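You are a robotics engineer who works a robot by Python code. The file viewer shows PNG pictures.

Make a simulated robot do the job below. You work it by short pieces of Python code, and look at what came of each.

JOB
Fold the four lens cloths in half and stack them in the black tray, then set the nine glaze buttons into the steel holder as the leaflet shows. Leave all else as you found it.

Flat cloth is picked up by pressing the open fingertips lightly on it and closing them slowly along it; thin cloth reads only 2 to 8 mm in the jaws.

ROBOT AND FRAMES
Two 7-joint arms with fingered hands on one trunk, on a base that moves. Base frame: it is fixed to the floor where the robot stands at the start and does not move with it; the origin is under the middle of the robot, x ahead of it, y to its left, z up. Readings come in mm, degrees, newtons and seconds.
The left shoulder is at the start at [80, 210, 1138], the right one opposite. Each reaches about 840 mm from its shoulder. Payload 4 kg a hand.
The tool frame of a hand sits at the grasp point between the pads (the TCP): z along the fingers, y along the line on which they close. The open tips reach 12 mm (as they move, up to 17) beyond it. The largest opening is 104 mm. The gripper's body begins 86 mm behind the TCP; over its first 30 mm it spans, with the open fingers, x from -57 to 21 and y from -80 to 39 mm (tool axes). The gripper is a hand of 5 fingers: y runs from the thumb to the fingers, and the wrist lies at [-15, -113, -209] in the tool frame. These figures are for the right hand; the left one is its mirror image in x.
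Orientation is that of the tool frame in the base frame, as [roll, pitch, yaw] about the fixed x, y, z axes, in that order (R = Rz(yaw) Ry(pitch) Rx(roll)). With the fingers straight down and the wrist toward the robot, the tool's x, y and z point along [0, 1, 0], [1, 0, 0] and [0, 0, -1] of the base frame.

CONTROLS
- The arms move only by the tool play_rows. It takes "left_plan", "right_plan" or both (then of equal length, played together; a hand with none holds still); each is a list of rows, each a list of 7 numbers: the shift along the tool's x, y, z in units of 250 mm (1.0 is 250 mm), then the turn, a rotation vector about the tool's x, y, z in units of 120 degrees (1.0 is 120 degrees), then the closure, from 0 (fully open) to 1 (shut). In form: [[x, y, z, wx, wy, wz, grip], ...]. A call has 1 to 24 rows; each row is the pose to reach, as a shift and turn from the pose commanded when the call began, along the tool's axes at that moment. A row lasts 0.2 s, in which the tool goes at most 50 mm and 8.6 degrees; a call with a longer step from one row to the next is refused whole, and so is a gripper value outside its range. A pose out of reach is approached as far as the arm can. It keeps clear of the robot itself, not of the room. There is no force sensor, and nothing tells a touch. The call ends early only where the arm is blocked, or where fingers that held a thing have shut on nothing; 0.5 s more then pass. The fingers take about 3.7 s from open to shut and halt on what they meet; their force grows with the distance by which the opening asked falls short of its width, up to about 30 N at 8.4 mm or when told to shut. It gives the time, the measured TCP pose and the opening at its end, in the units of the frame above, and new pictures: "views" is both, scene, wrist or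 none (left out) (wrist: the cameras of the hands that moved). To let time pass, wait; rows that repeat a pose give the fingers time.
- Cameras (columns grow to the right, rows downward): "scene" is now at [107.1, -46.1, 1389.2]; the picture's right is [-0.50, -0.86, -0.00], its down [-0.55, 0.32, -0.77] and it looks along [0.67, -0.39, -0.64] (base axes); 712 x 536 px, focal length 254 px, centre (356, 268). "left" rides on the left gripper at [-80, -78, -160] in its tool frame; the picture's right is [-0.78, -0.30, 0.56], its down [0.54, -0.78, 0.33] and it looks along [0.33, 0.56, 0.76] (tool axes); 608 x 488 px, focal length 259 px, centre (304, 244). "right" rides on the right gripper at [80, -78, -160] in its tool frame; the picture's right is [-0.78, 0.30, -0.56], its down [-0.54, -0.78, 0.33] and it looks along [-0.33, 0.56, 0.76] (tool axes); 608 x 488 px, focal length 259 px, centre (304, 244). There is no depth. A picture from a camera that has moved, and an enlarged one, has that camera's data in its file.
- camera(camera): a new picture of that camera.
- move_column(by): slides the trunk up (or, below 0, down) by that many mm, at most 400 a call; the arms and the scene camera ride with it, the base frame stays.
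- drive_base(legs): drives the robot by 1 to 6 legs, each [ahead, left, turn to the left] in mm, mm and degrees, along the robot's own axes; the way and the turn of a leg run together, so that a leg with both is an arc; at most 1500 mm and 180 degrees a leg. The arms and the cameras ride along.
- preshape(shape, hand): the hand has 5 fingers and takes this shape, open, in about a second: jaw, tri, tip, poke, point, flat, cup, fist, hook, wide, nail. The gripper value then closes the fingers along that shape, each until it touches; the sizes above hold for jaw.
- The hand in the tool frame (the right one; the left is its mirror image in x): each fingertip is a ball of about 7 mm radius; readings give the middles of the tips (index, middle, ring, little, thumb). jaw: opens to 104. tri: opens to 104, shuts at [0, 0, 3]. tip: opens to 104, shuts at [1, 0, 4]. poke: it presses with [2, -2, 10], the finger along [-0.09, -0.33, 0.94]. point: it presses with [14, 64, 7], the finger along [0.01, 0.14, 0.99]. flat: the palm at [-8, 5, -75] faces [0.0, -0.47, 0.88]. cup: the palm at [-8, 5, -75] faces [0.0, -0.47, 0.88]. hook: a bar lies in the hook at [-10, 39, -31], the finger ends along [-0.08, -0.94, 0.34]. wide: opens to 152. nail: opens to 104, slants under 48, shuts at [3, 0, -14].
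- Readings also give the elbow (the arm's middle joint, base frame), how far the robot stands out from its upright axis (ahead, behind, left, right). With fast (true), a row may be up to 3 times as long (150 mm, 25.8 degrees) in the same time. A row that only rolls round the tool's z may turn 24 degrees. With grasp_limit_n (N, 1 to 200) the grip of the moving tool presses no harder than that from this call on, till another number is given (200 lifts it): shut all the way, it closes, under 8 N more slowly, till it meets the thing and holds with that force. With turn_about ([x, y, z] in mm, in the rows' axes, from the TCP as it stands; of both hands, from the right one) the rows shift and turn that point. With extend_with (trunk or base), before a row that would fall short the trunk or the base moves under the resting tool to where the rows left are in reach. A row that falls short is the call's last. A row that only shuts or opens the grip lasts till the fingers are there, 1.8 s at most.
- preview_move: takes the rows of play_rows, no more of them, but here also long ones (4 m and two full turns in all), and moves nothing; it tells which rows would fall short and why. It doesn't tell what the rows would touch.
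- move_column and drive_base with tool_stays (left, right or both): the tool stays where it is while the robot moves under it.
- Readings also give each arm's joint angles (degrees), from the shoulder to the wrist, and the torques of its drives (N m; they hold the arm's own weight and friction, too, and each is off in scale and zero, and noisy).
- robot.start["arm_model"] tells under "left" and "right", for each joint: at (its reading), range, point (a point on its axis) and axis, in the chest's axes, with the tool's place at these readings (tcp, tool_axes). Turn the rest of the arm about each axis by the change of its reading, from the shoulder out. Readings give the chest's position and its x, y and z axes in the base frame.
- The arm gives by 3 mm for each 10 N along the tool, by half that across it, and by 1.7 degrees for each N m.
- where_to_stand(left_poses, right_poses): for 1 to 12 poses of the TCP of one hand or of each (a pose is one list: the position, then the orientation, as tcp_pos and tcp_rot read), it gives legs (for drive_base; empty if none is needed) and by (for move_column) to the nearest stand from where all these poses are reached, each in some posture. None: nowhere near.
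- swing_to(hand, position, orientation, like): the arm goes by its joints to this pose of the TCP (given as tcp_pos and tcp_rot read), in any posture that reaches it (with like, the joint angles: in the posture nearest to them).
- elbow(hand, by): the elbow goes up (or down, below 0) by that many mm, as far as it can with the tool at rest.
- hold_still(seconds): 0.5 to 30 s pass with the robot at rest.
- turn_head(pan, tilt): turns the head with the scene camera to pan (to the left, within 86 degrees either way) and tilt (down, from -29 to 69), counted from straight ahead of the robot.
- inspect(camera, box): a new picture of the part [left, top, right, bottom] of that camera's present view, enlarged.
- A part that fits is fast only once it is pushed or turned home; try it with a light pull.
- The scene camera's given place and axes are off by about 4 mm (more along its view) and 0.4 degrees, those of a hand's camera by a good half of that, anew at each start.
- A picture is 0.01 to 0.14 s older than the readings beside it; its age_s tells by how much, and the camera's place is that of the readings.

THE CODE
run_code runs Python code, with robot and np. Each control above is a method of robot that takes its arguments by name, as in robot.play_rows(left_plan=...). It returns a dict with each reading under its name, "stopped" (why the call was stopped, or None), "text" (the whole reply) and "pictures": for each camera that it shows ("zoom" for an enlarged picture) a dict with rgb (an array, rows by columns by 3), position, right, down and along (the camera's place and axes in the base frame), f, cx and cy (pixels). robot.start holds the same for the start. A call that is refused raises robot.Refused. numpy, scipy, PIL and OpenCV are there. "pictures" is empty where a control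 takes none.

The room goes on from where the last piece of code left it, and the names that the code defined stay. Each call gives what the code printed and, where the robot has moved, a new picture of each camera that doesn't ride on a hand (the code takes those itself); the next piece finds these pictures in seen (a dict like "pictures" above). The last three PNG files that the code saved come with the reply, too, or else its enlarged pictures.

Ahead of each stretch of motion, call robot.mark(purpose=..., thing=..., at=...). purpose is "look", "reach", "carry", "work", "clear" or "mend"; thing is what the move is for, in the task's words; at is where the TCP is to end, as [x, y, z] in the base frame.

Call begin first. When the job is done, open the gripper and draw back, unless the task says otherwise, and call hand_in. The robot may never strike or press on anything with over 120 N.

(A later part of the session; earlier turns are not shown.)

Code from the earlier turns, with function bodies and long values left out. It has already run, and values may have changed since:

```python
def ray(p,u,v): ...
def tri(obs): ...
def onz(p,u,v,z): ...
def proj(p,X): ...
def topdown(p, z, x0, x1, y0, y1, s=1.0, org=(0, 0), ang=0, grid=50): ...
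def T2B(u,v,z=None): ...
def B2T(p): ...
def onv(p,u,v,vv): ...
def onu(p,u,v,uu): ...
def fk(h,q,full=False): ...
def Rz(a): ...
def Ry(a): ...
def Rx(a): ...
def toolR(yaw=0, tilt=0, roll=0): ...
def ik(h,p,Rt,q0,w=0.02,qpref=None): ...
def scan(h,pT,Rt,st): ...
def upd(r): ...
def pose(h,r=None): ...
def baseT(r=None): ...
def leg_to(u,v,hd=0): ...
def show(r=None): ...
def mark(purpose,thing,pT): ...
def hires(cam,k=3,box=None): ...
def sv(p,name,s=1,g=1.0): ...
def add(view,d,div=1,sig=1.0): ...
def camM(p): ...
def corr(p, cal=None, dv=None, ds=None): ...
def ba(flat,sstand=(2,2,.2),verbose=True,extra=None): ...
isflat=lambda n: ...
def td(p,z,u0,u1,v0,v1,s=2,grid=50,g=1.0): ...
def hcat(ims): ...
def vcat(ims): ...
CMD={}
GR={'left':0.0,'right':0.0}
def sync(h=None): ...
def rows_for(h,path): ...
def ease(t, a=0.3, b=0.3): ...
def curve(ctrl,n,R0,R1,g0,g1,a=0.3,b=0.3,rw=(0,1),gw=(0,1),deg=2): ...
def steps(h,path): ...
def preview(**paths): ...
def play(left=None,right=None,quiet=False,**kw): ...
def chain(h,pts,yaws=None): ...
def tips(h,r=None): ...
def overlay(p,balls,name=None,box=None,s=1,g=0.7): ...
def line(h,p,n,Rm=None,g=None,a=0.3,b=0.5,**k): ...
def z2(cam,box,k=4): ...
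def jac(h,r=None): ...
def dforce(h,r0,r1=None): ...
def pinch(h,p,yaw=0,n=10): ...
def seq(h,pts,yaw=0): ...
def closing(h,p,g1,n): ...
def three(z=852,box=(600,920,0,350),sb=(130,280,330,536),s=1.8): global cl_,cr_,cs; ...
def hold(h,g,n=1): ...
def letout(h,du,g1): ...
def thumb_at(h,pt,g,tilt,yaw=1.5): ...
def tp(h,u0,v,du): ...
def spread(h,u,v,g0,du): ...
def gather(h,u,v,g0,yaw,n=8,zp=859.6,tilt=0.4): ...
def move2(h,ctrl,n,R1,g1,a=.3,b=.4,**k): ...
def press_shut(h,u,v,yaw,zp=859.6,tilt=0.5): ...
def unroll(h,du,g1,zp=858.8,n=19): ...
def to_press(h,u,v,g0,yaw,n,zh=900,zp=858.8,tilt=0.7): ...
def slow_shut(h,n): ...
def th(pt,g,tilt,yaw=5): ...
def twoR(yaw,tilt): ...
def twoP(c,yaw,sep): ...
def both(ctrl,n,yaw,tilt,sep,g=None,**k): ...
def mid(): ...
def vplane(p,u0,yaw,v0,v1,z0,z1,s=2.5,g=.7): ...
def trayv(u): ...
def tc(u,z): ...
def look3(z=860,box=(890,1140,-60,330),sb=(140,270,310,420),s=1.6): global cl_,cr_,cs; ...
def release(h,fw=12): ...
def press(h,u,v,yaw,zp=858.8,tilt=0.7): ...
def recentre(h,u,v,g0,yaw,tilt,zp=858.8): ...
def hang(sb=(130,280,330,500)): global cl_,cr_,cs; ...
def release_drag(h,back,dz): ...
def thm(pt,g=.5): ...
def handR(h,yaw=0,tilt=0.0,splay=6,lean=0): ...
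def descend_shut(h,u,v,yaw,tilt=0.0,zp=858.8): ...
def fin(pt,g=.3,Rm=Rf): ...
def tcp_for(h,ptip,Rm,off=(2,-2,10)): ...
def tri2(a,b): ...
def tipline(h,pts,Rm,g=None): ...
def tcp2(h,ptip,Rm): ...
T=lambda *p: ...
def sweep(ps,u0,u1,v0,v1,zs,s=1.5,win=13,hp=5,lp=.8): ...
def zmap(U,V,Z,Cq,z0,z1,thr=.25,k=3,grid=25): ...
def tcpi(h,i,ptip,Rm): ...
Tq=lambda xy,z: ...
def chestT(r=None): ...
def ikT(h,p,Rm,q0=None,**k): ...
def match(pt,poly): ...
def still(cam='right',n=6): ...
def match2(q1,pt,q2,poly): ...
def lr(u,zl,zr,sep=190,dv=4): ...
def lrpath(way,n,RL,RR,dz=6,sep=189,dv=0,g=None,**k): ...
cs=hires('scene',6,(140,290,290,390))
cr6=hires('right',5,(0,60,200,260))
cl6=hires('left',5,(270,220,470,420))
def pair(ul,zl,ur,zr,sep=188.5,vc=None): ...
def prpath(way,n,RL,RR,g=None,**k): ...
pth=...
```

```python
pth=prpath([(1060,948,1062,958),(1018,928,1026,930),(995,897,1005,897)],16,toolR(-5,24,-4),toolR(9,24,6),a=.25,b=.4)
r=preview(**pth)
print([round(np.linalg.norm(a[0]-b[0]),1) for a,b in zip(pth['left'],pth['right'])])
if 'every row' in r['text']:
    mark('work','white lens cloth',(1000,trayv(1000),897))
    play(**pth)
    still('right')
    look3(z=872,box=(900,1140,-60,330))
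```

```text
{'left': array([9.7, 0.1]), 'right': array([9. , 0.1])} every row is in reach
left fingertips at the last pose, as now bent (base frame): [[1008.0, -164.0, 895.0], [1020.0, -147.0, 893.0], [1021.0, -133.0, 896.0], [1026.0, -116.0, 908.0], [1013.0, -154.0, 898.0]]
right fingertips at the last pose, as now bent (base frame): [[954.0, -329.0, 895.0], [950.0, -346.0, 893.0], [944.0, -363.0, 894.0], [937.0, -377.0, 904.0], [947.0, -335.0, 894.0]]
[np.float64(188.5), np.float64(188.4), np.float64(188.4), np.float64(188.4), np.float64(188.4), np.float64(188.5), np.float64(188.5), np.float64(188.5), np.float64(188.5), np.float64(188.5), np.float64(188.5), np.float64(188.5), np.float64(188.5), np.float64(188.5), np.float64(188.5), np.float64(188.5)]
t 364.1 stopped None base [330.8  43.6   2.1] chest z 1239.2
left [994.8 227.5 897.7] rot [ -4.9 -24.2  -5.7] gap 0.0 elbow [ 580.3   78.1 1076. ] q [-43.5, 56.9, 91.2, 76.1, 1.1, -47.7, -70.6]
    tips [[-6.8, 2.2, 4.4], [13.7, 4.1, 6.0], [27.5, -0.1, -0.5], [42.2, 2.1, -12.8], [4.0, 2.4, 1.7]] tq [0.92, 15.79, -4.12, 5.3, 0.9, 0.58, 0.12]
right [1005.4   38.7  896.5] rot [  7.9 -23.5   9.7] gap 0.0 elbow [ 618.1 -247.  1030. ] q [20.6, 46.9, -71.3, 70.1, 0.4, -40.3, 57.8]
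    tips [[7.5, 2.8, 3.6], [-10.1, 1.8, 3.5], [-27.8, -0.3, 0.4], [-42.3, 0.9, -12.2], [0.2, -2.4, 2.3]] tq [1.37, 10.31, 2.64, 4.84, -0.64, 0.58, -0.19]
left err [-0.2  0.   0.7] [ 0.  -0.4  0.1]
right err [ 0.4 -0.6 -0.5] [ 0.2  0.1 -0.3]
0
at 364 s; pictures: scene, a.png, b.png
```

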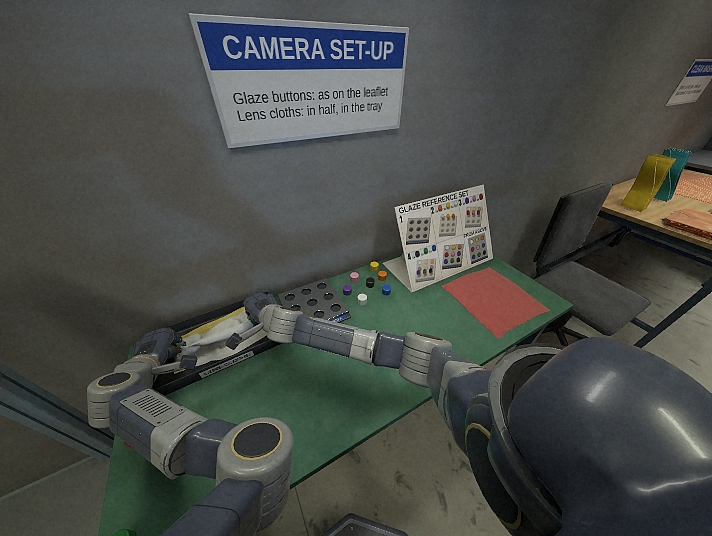

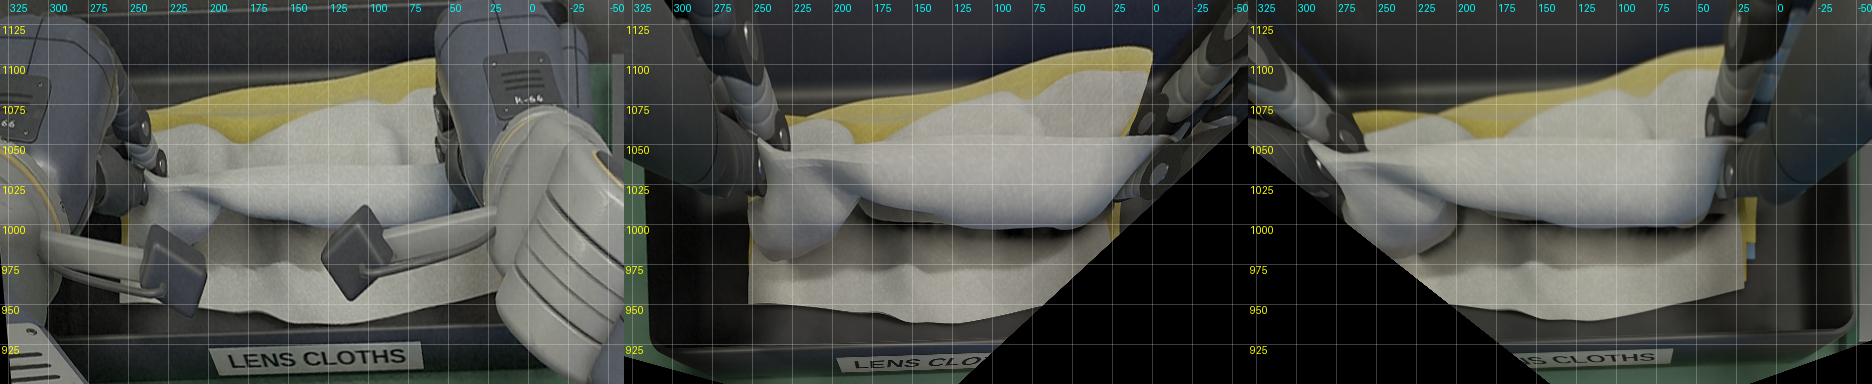

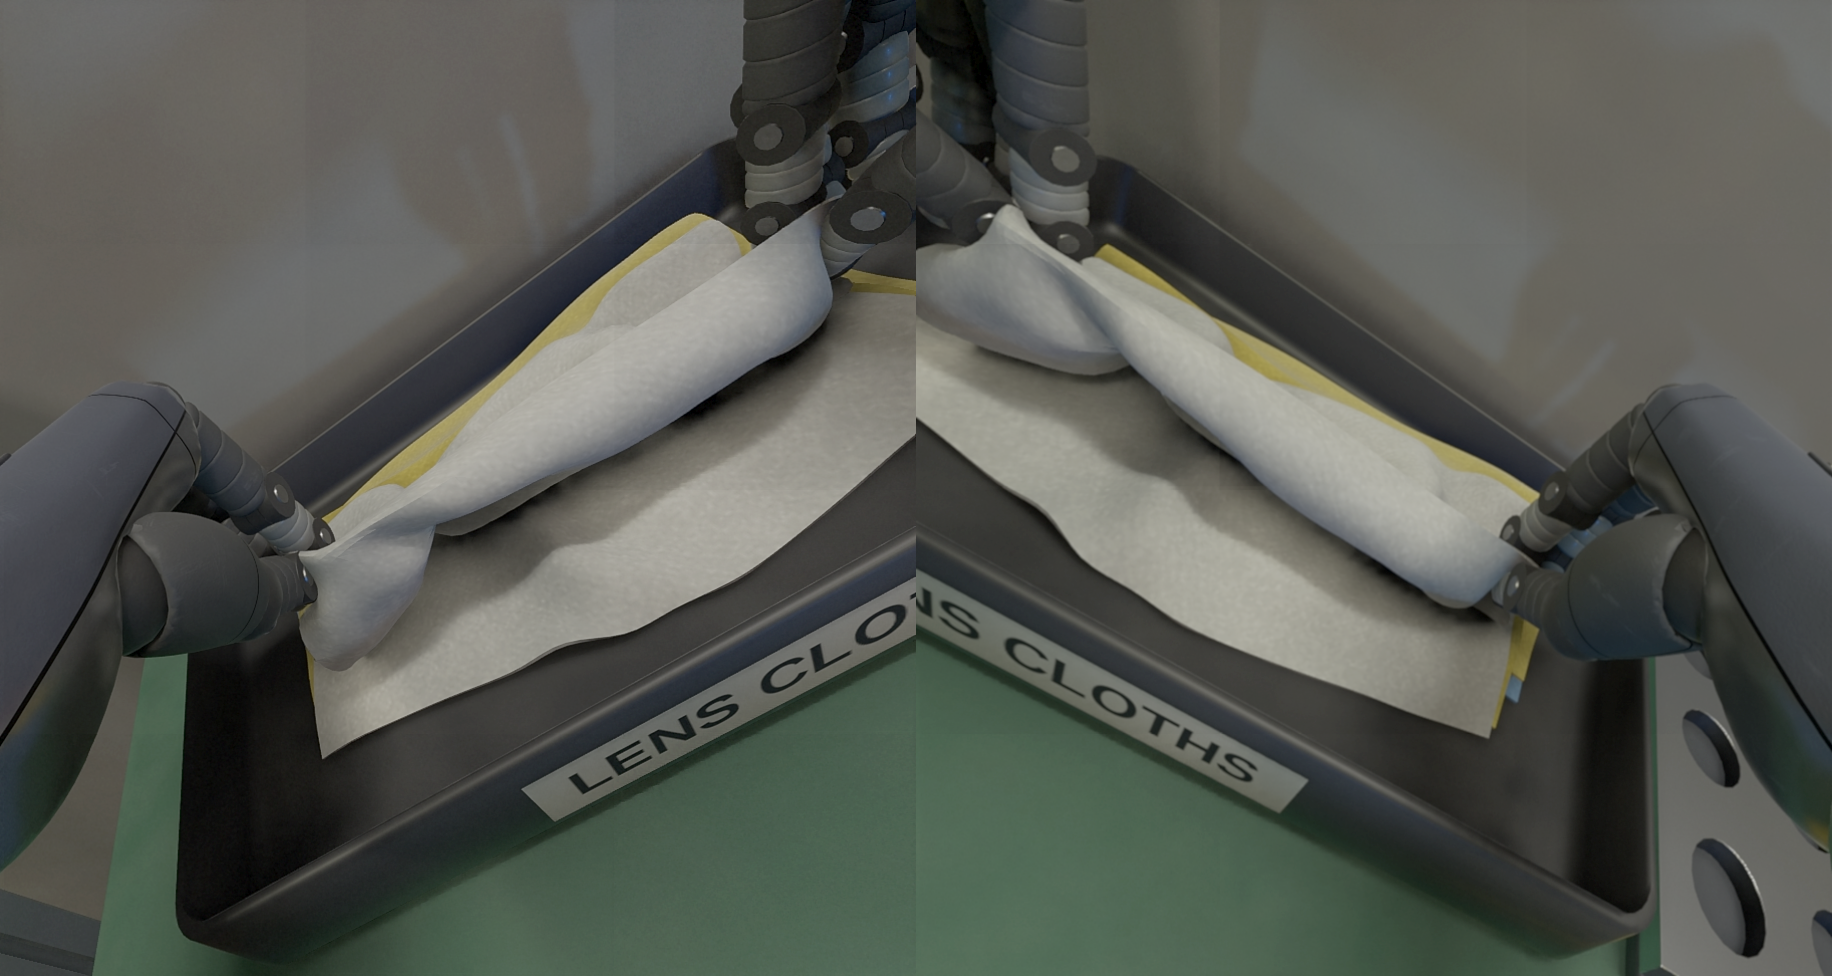

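```python
cs=hires('scene',6,(140,290,290,390))
sv(cs,'a.png',g=.7)
cr6=hires('right',5,(0,60,200,260));cl6=hires('left',5,(270,200,470,400))
hcat([overlay(cl6,[]),overlay(cr6,[])]).save('b.png')
cr7=hires('right',5,(170,190,370,390));cl7=hires('left',5,(408,20,608,220))
hcat([overlay(cl7,[]),overlay(cr7,[])]).save('c.png')
for a,b in [((436,526),(1133,358)),((583,327),(1447,476)),((405,489),(1232,342))]:
    print(tri2(a,b))
```

```text
(array([987.3, 180.5, 898.1]), [0.4, 0.4])
(array([1066.2,   81.7,  878.1]), [1.6, 1.6])
(array([1040.8,  184.9,  882.7]), [3.4, 3.4])
at 364 s; pictures: a.png, b.png, c.png
```

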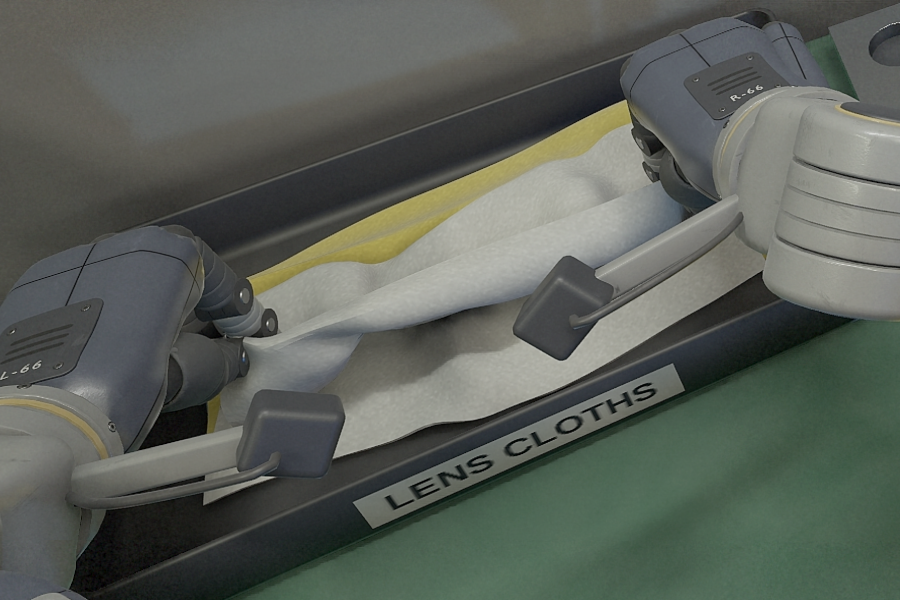

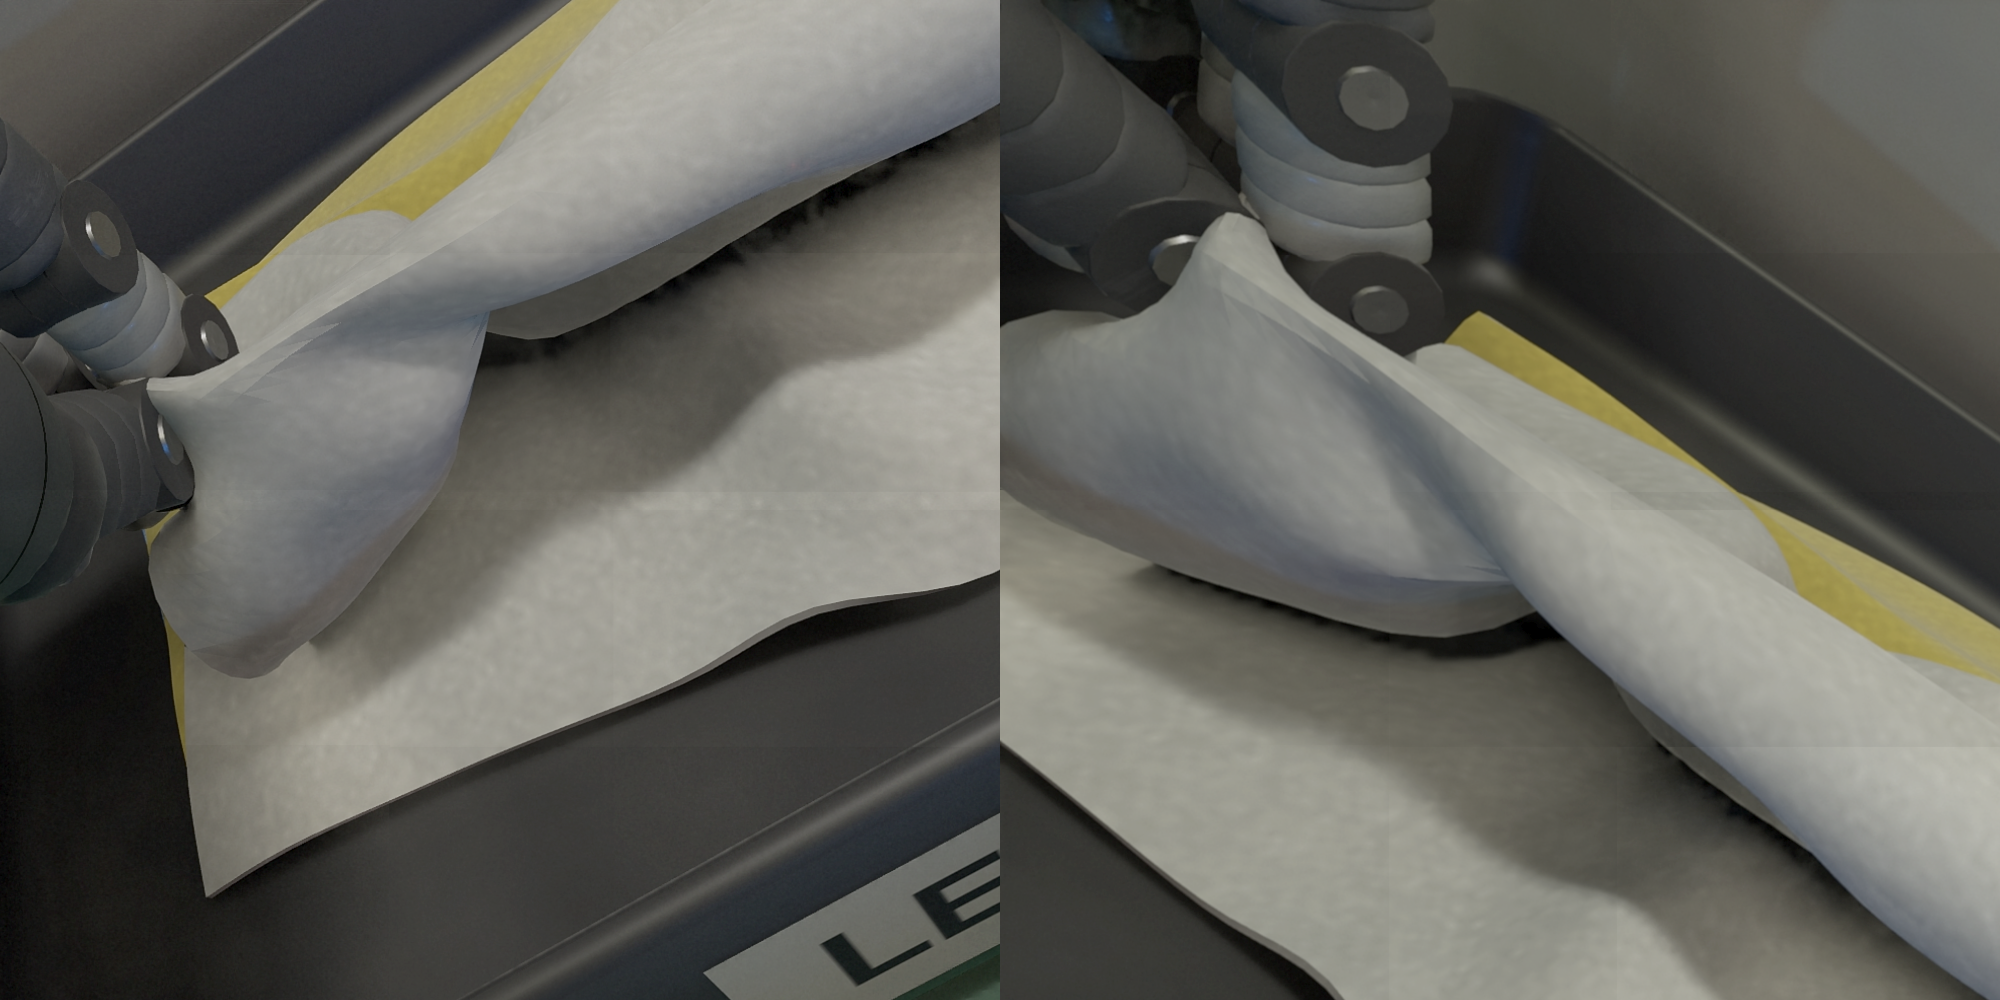

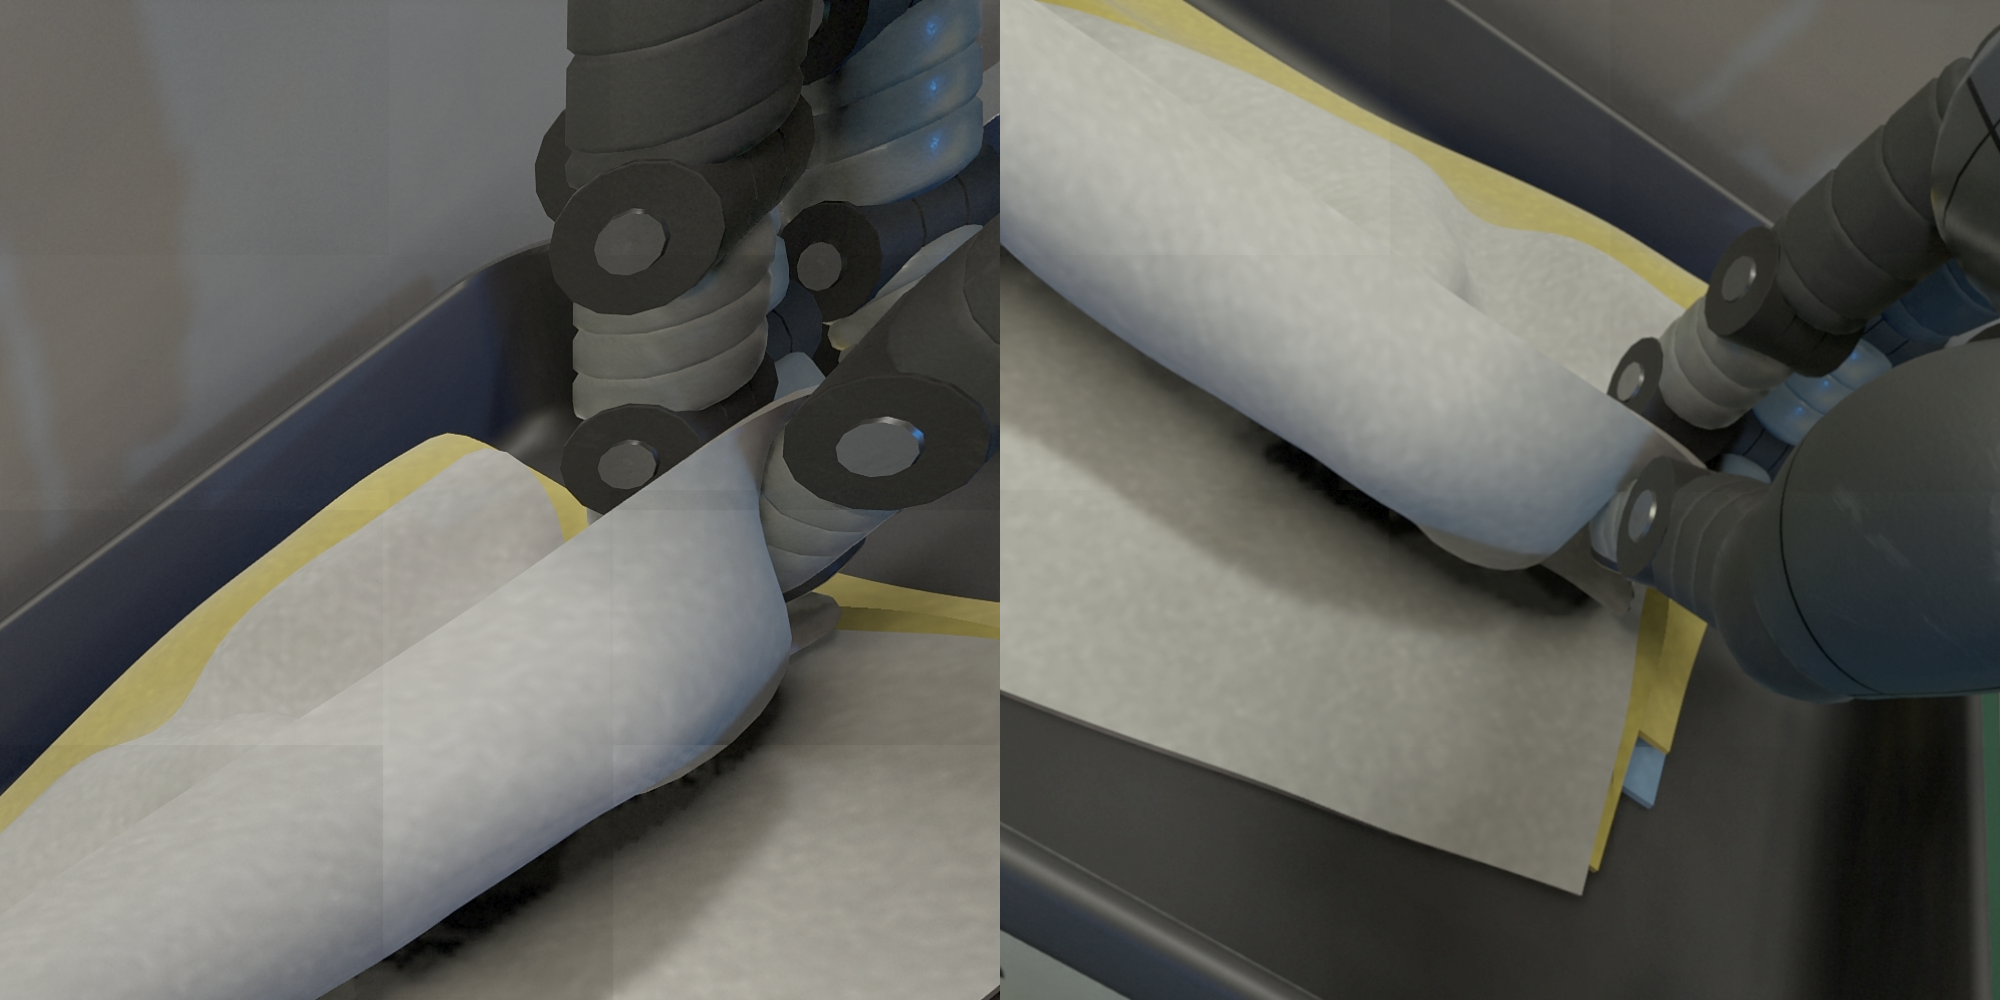

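```python
pth=prpath([(987,894,996,894),(978,889,986,889)],6,toolR(-5,26,-4),toolR(9,26,6),a=.3,b=.4)
r=preview(**pth)
if 'every row' in r['text']:
    mark('work','white lens cloth',(982,trayv(982),889))
    play(**pth)
    still('right')
    look3(z=872,box=(900,1140,-60,330))
```

```text
{'left': array([4. , 0.4]), 'right': array([4.4, 0.4])} every row is in reach
left fingertips at the last pose, as now bent (base frame): [[992.0, -159.0, 887.0], [1004.0, -142.0, 885.0], [1005.0, -127.0, 888.0], [1010.0, -111.0, 899.0], [997.0, -149.0, 890.0]]
right fingertips at the last pose, as now bent (base frame): [[937.0, -323.0, 887.0], [932.0, -339.0, 885.0], [926.0, -357.0, 886.0], [919.0, -371.0, 896.0], [929.0, -329.0, 886.0]]
t 365.8 stopped None base [330.8  43.6   2.1] chest z 1239.2
left [977.8 226.5 890.3] rot [ -5.2 -25.8  -5.8] gap 0.0 elbow [ 561.1   74.8 1061. ] q [-47.0, 53.3, 92.8, 79.6, 7.5, -48.1, -72.6]
    tips [[-6.8, 2.2, 4.4], [13.7, 4.1, 6.0], [27.5, -0.1, -0.5], [42.2, 2.1, -12.8], [4.0, 2.4, 1.7]] tq [0.97, 14.7, -3.9, 5.66, 0.96, 0.54, 0.08]
right [986.7  38.  889. ] rot [  7.8 -25.1   9.8] gap 0.0 elbow [ 597.3 -248.8 1013. ] q [23.1, 42.2, -71.8, 74.1, -5.9, -40.2, 59.2]
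    tips [[7.5, 2.8, 3.6], [-10.1, 1.8, 3.5], [-27.8, -0.3, 0.4], [-42.3, 0.9, -12.2], [0.2, -2.4, 2.3]] tq [0.45, 9.88, 2.51, 4.95, -0.47, 0.51, -0.23]
left err [-0.2 -0.3  1.3] [-0.1 -0.  -0. ]
right err [ 0.7 -0.5  0. ] [-0.1  0.4 -0.4]
0
at 366 s; pictures: scene, a.png, b.png
```

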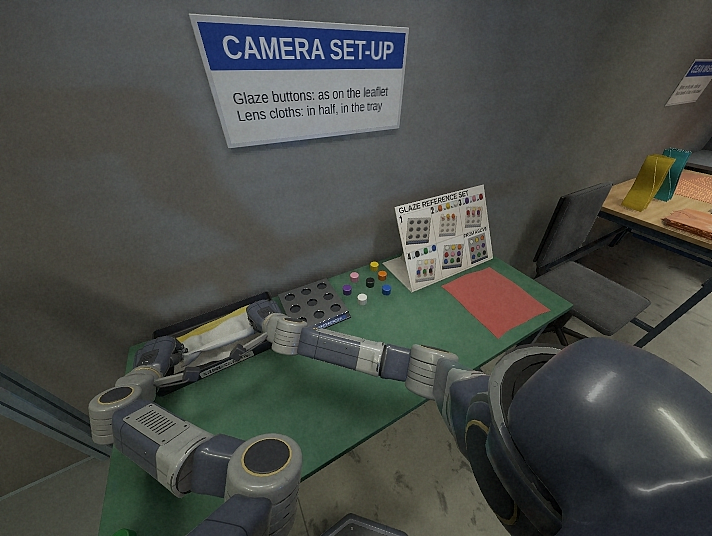

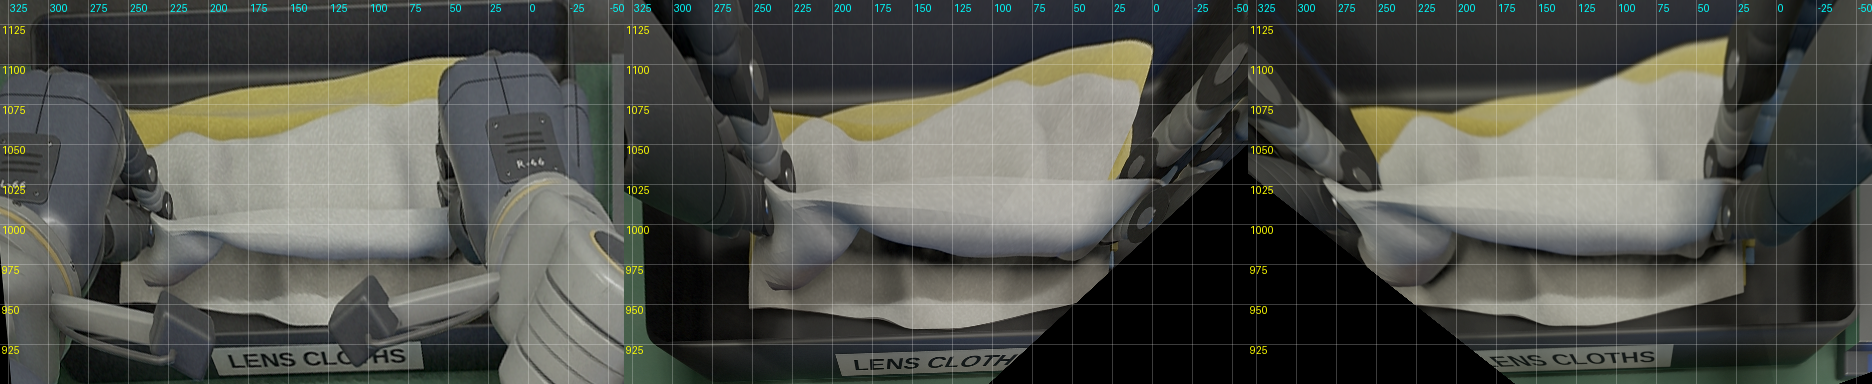

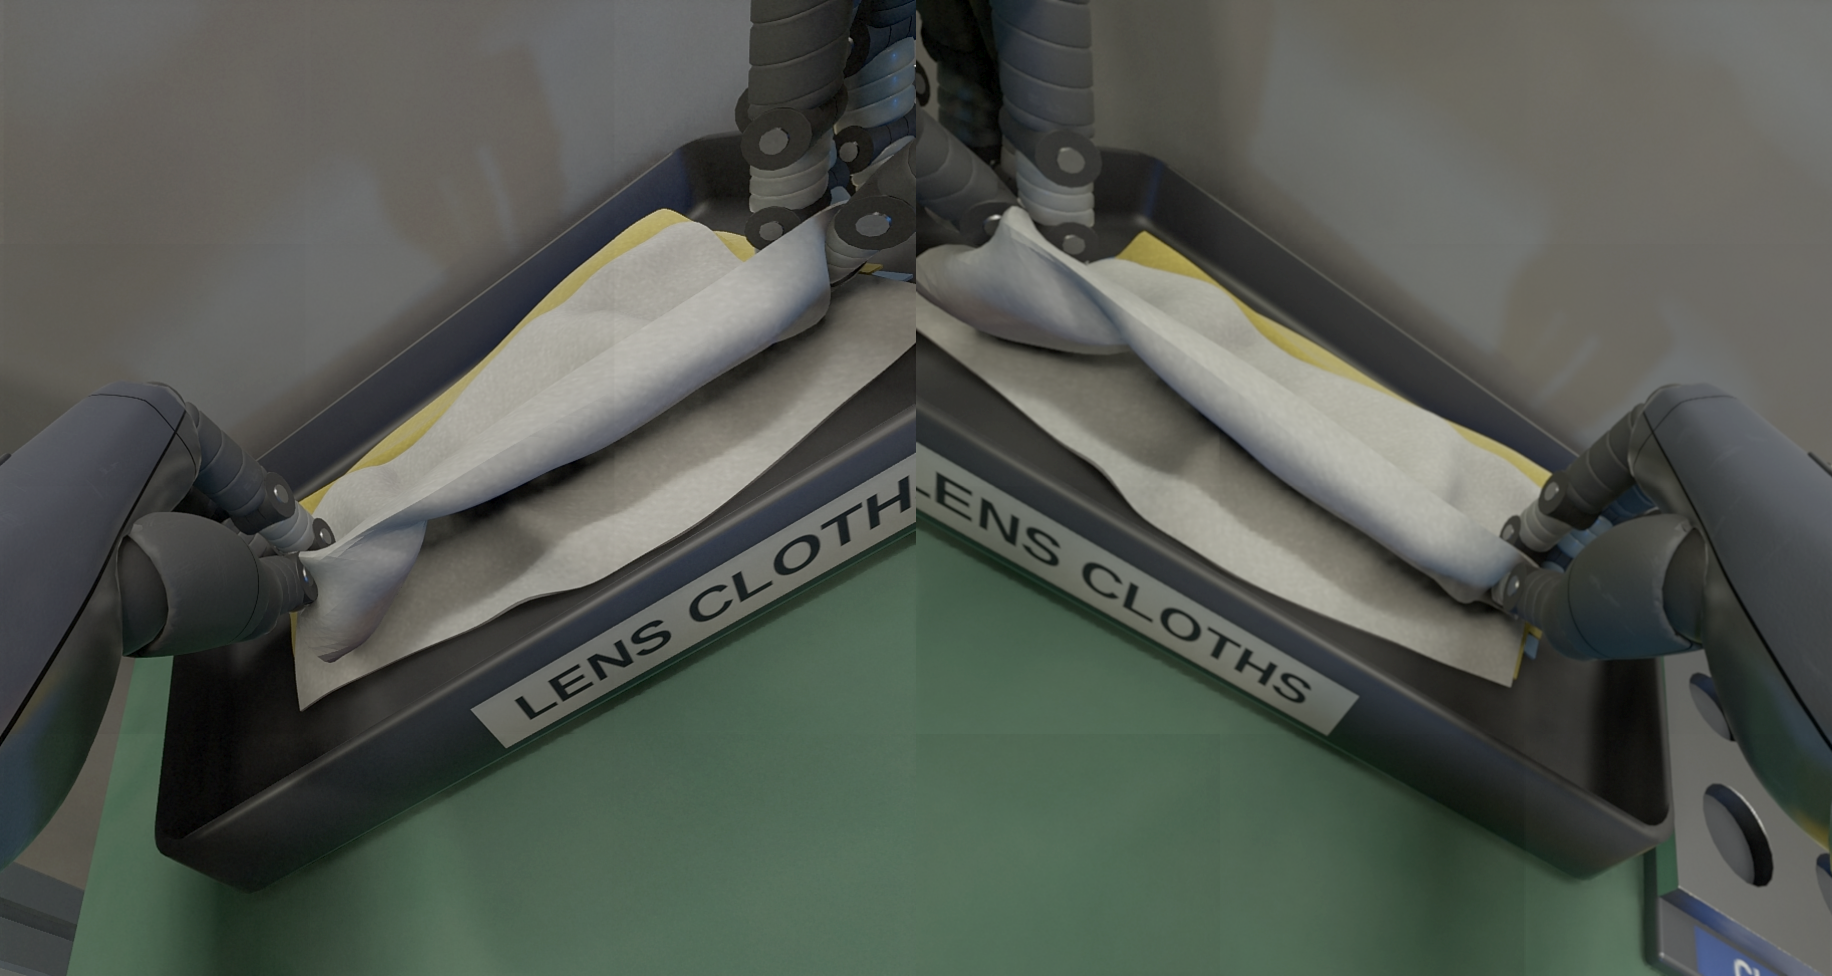

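```python
pth=prpath([(1000,935,1006,935),(1055,985,1057,985),(1102,985,1097,990),(1102,938,1096,958)],24,toolR(-5,42,-4),toolR(9,42,6),a=.2,b=.3,rw=(0.1,.75))
r=preview(**pth)
print([round(np.linalg.norm(a[0]-b[0]),1) for a,b in zip(pth['left'],pth['right'])])
for h,p,Rm in [('left',(1012,228,915),toolR(-5,42,-4)),('right',(1010,40,912),toolR(9,42,6))]:
    o=ikT(h,np.array(p,float),Rm);print(o[0],o[1],o[2][3])
print([(j['range']) for j in robot.start['arm_model']['left']['joints']] if 'joints' in robot.start['arm_model']['left'] else robot.start['arm_model']['left'].keys())
for t in (26,42):
    cl=np.array([1000,228,915])+toolR(-5,t,-4)@[-80,-78,-160];cr=np.array([1008,40,915])+toolR(9,t,6)@[80,-78,-160];print(cl,cr,np.linalg.norm(cl-cr))
```

```text
{'left': array([10.1,  1.2]), 'right': array([8.9, 1.2])} every row is in reach
left fingertips at the last pose, as now bent (base frame): [[1109.0, -201.0, 938.0], [1122.0, -184.0, 936.0], [1122.0, -169.0, 938.0], [1124.0, -151.0, 948.0], [1114.0, -190.0, 940.0]]
right fingertips at the last pose, as now bent (base frame): [[1041.0, -359.0, 957.0], [1037.0, -376.0, 955.0], [1031.0, -393.0, 956.0], [1021.0, -406.0, 964.0], [1034.0, -365.0, 954.0]]
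[np.float64(188.5), np.float64(188.5), np.float64(188.5), np.float64(188.5), np.float64(188.5), np.float64(188.6), np.float64(188.6), np.float64(188.6), np.float64(188.7), np.float64(188.8), np.float64(188.8), np.float64(188.9), np.float64(189.0), np.float64(189.1), np.float64(189.2), np.float64(189.3), np.float64(189.3), np.float64(189.2), np.float64(189.0), np.float64(188.8), np.float64(188.7), np.float64(188.6), np.float64(188.5), np.float64(188.5)]
[-44.6  48.9  90.9  73.2  36.2 -42.7 -92.5] 0.014953367582800513 [ 559.2   93.  1041.9]
[ 20.5  34.  -63.   70.2 -40.3 -26.   77.7] 0.026724115386886186 [ 567.7 -226.7  985.5]
dict_keys(['at', 'range', 'point', 'axis', 'slides', 'tcp', 'tool_axes'])
[ 852.   172.  1029.3] [ 856.4   79.6 1031.3] 92.55391952072699
[826.2 174.3 985.6] [830.2  75.5 987.3] 98.93705174540209
at 366 s; pictures: scene
```

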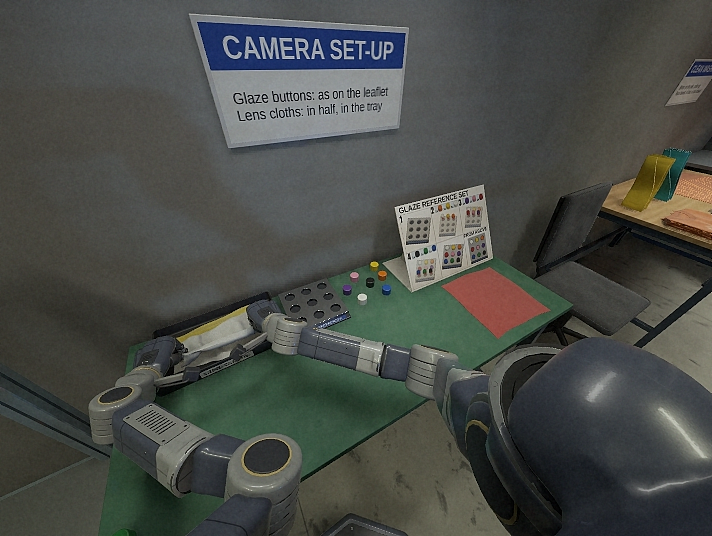

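```python
print(robot.start['arm_model']['left']['range'])
RL,RR=toolR(-5,42,0),toolR(9,42,0)
cl=np.array([1000,228,915])+RL@[-80,-78,-160];cr=np.array([1008,40,915])+RR@[80,-78,-160];print(cl,cr,np.linalg.norm(cl-cr))
pth=prpath([(1000,935,1006,935),(1055,985,1057,985),(1102,985,1097,990),(1102,940,1097,958)],24,RL,RR,a=.2,b=.3,rw=(0.1,.75))
r=preview(**pth)
if 'every row' in r['text'] and np.linalg.norm(cl-cr)>60:
    mark('mend','white lens cloth',(1099,trayv(1099),949))
    play(**pth)
    still('right')
    look3(z=868,box=(900,1140,-60,330))
```

```text
[[-107.0, 107.0], [-66.0, 124.0], [-147.0, 147.0], [2.0, 147.0], [-164.0, 164.0], [-115.0, 115.0], [-172.0, 172.0]]
[828.6 162.7 981.7] [832.5  93.2 981.7] 69.5953305299989
{'left': array([10. ,  1.3]), 'right': array([8.9, 1.3])} every row is in reach
left fingertips at the last pose, as now bent (base frame): [[1110.0, -201.0, 939.0], [1122.0, -183.0, 939.0], [1121.0, -168.0, 941.0], [1122.0, -151.0, 952.0], [1114.0, -190.0, 942.0]]
right fingertips at the last pose, as now bent (base frame): [[1042.0, -360.0, 957.0], [1037.0, -376.0, 956.0], [1030.0, -393.0, 958.0], [1019.0, -405.0, 967.0], [1035.0, -366.0, 954.0]]
t 370.7 stopped None base [330.8  43.6   2.1] chest z 1238.9
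left [1101.7  231.4  941.9] rot [ -1.8 -42.   -4.7] gap 0.0 elbow [ 613.9  125.9 1069. ] q [-30.1, 56.3, 77.6, 53.2, 31.5, -29.1, -93.1]
    tips [[-6.8, 2.2, 4.4], [13.7, 4.1, 6.0], [27.5, -0.1, -0.5], [42.2, 2.1, -12.8], [4.0, 2.4, 1.7]] tq [0.78, 17.81, -3.51, 5.46, 0.92, 0.23, 0.05]
right [1097.6   43.2  958.1] rot [  2.9 -41.7   8.5] gap 0.0 elbow [ 648.3 -203.7 1048. ] q [8.5, 52.3, -61.9, 52.7, -30.8, -30.1, 79.0]
    tips [[7.5, 2.8, 3.6], [-10.3, 1.9, 4.8], [-27.8, -0.3, 0.4], [-42.3, 0.9, -12.2], [-0.9, -4.3, 1.3]] tq [-0.22, 11.88, 2.21, 4.98, -0.56, 0.1, -0.06]
left err [-0.3 -0.   1.9] [-0.  -0.   0.1]
right err [ 0.6 -0.6  0.1] [-0.3  0.2 -0.2]
33300 0
at 371 s; pictures: scene, a.png, b.png
```

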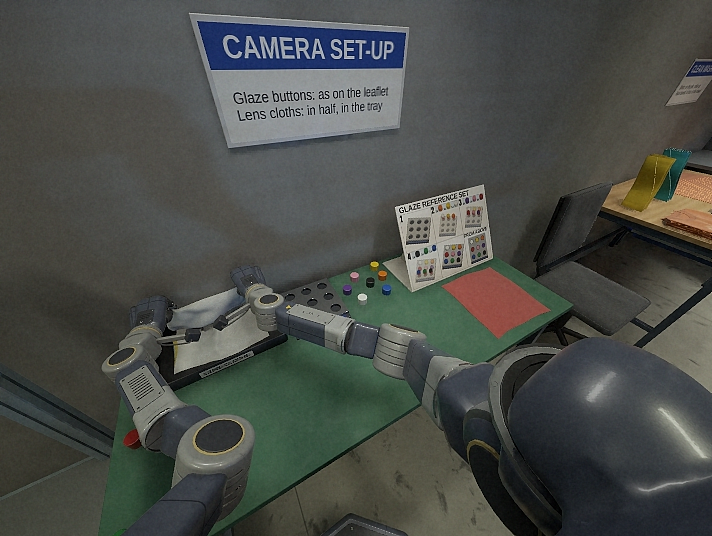

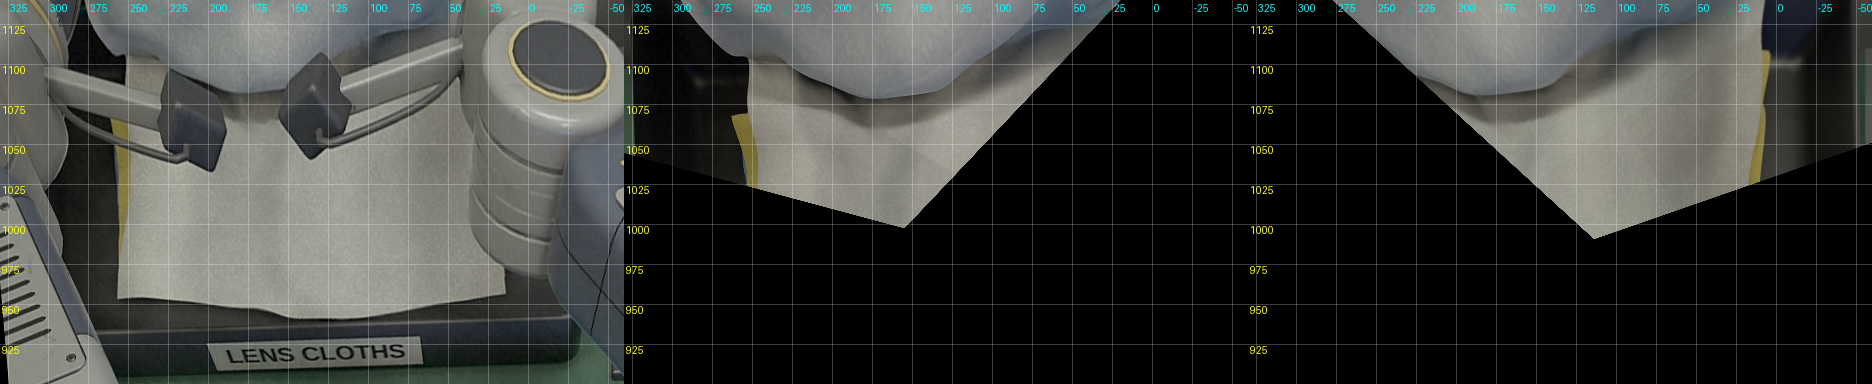

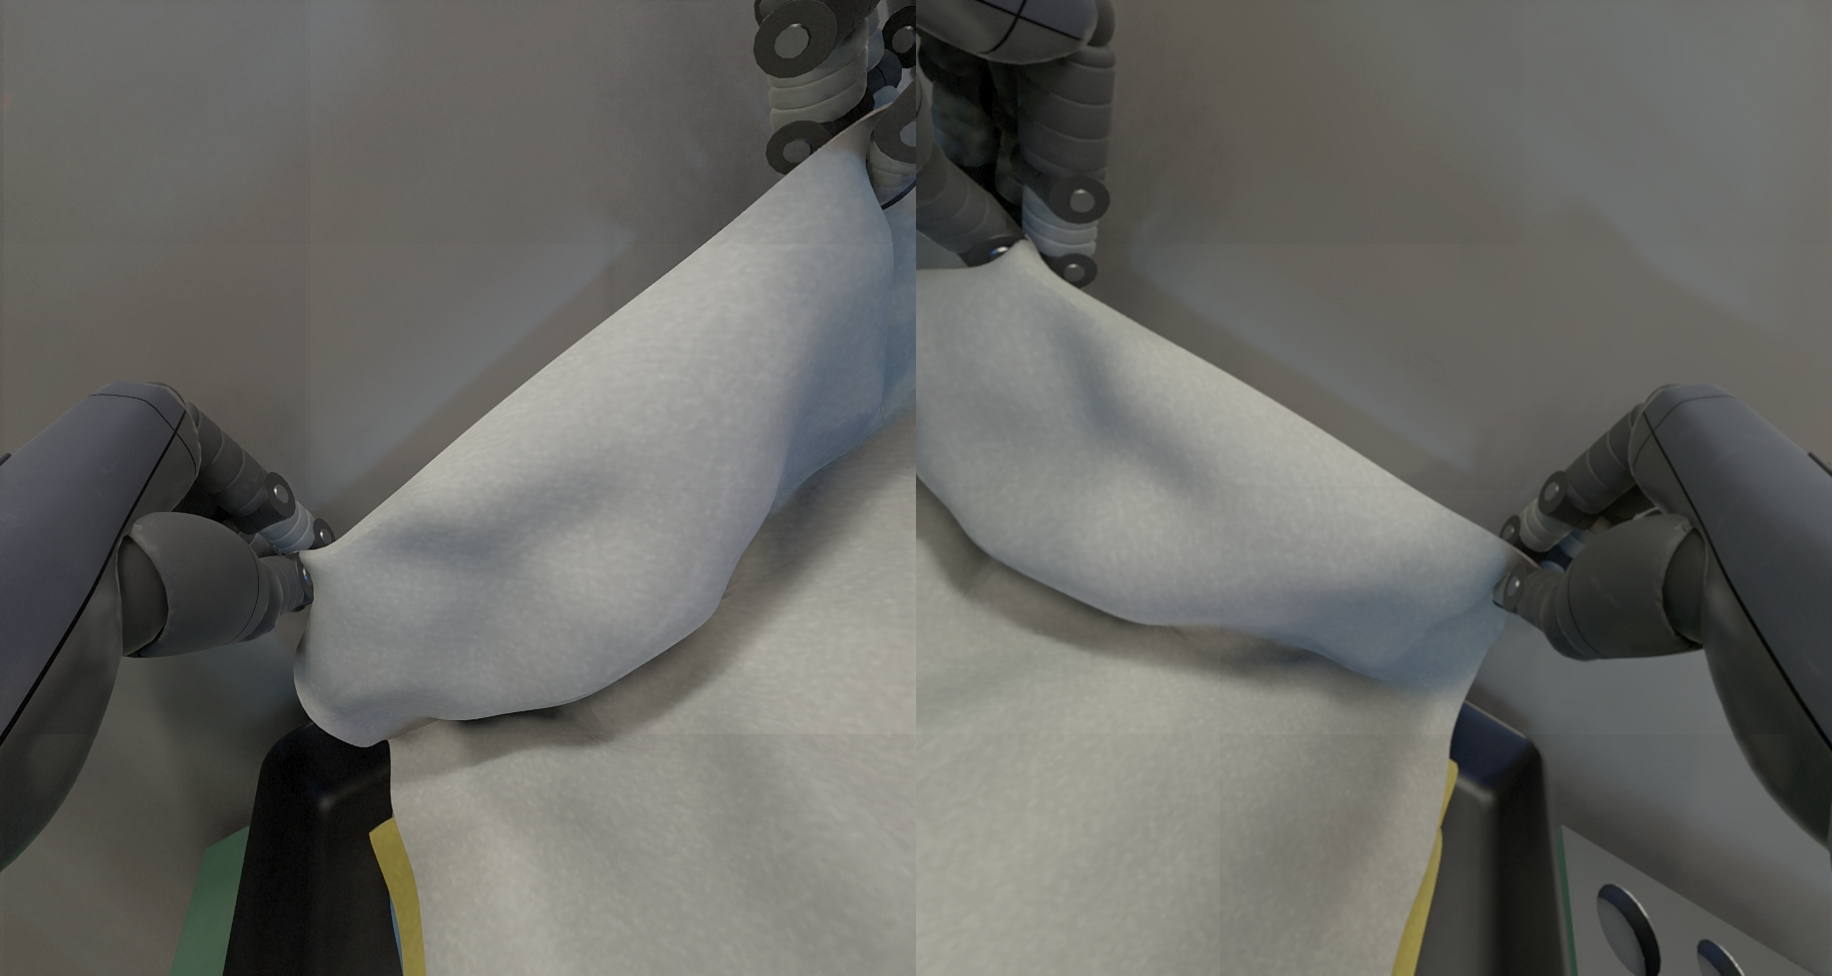

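```python
pth=prpath([(1075,955,1072,962),(1042,945,1040,946),(1022,925,1020,925)],12,RL,RR,a=.25,b=.4)
r=preview(**pth)
if 'every row' in r['text']:
    mark('work','white lens cloth',(1021,trayv(1021),925))
    play(**pth)
    still('right')
    look3(z=872,box=(900,1140,-60,330))
```

```text
{'left': array([9.5, 0. ]), 'right': array([9.3, 0. ])} every row is in reach
left fingertips at the last pose, as now bent (base frame): [[1034.0, -174.0, 924.0], [1046.0, -156.0, 924.0], [1046.0, -141.0, 926.0], [1047.0, -124.0, 937.0], [1038.0, -163.0, 927.0]]
right fingertips at the last pose, as now bent (base frame): [[969.0, -335.0, 924.0], [966.0, -351.0, 923.0], [957.0, -368.0, 925.0], [947.0, -380.0, 935.0], [962.0, -341.0, 921.0]]
t 373.9 stopped None base [330.8  43.6   2.1] chest z 1238.8
left [1021.4  227.9  926.3] rot [ -1.7 -42.   -4.6] gap 0.0 elbow [ 547.6   95.2 1031.9] q [-45.8, 46.7, 84.9, 74.0, 34.7, -35.7, -87.5]
    tips [[-6.8, 2.2, 4.4], [13.7, 4.1, 6.0], [27.5, -0.1, -0.5], [42.2, 2.1, -12.8], [4.0, 2.4, 1.7]] tq [0.58, 14.3, -3.63, 6.71, 0.92, 0.21, 0.11]
right [1019.8   39.4  924.4] rot [  3.1 -41.7   8.6] gap 0.0 elbow [ 589.7 -227.  1000. ] q [17.6, 38.6, -66.4, 70.0, -38.8, -36.2, 77.5]
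    tips [[7.5, 2.8, 3.6], [-10.3, 1.9, 4.8], [-27.8, -0.3, 0.4], [-42.3, 0.9, -12.2], [0.0, -2.6, 1.6]] tq [0.2, 10.16, 1.92, 5.14, -0.48, 0.14, -0.18]
left err [-0.6 -0.6  1.3] [ 0.1 -0.   0.2]
right err [-0.2 -0.7 -0.6] [-0.2  0.2 -0.1]
0
at 374 s; pictures: scene, a.png, b.png
```

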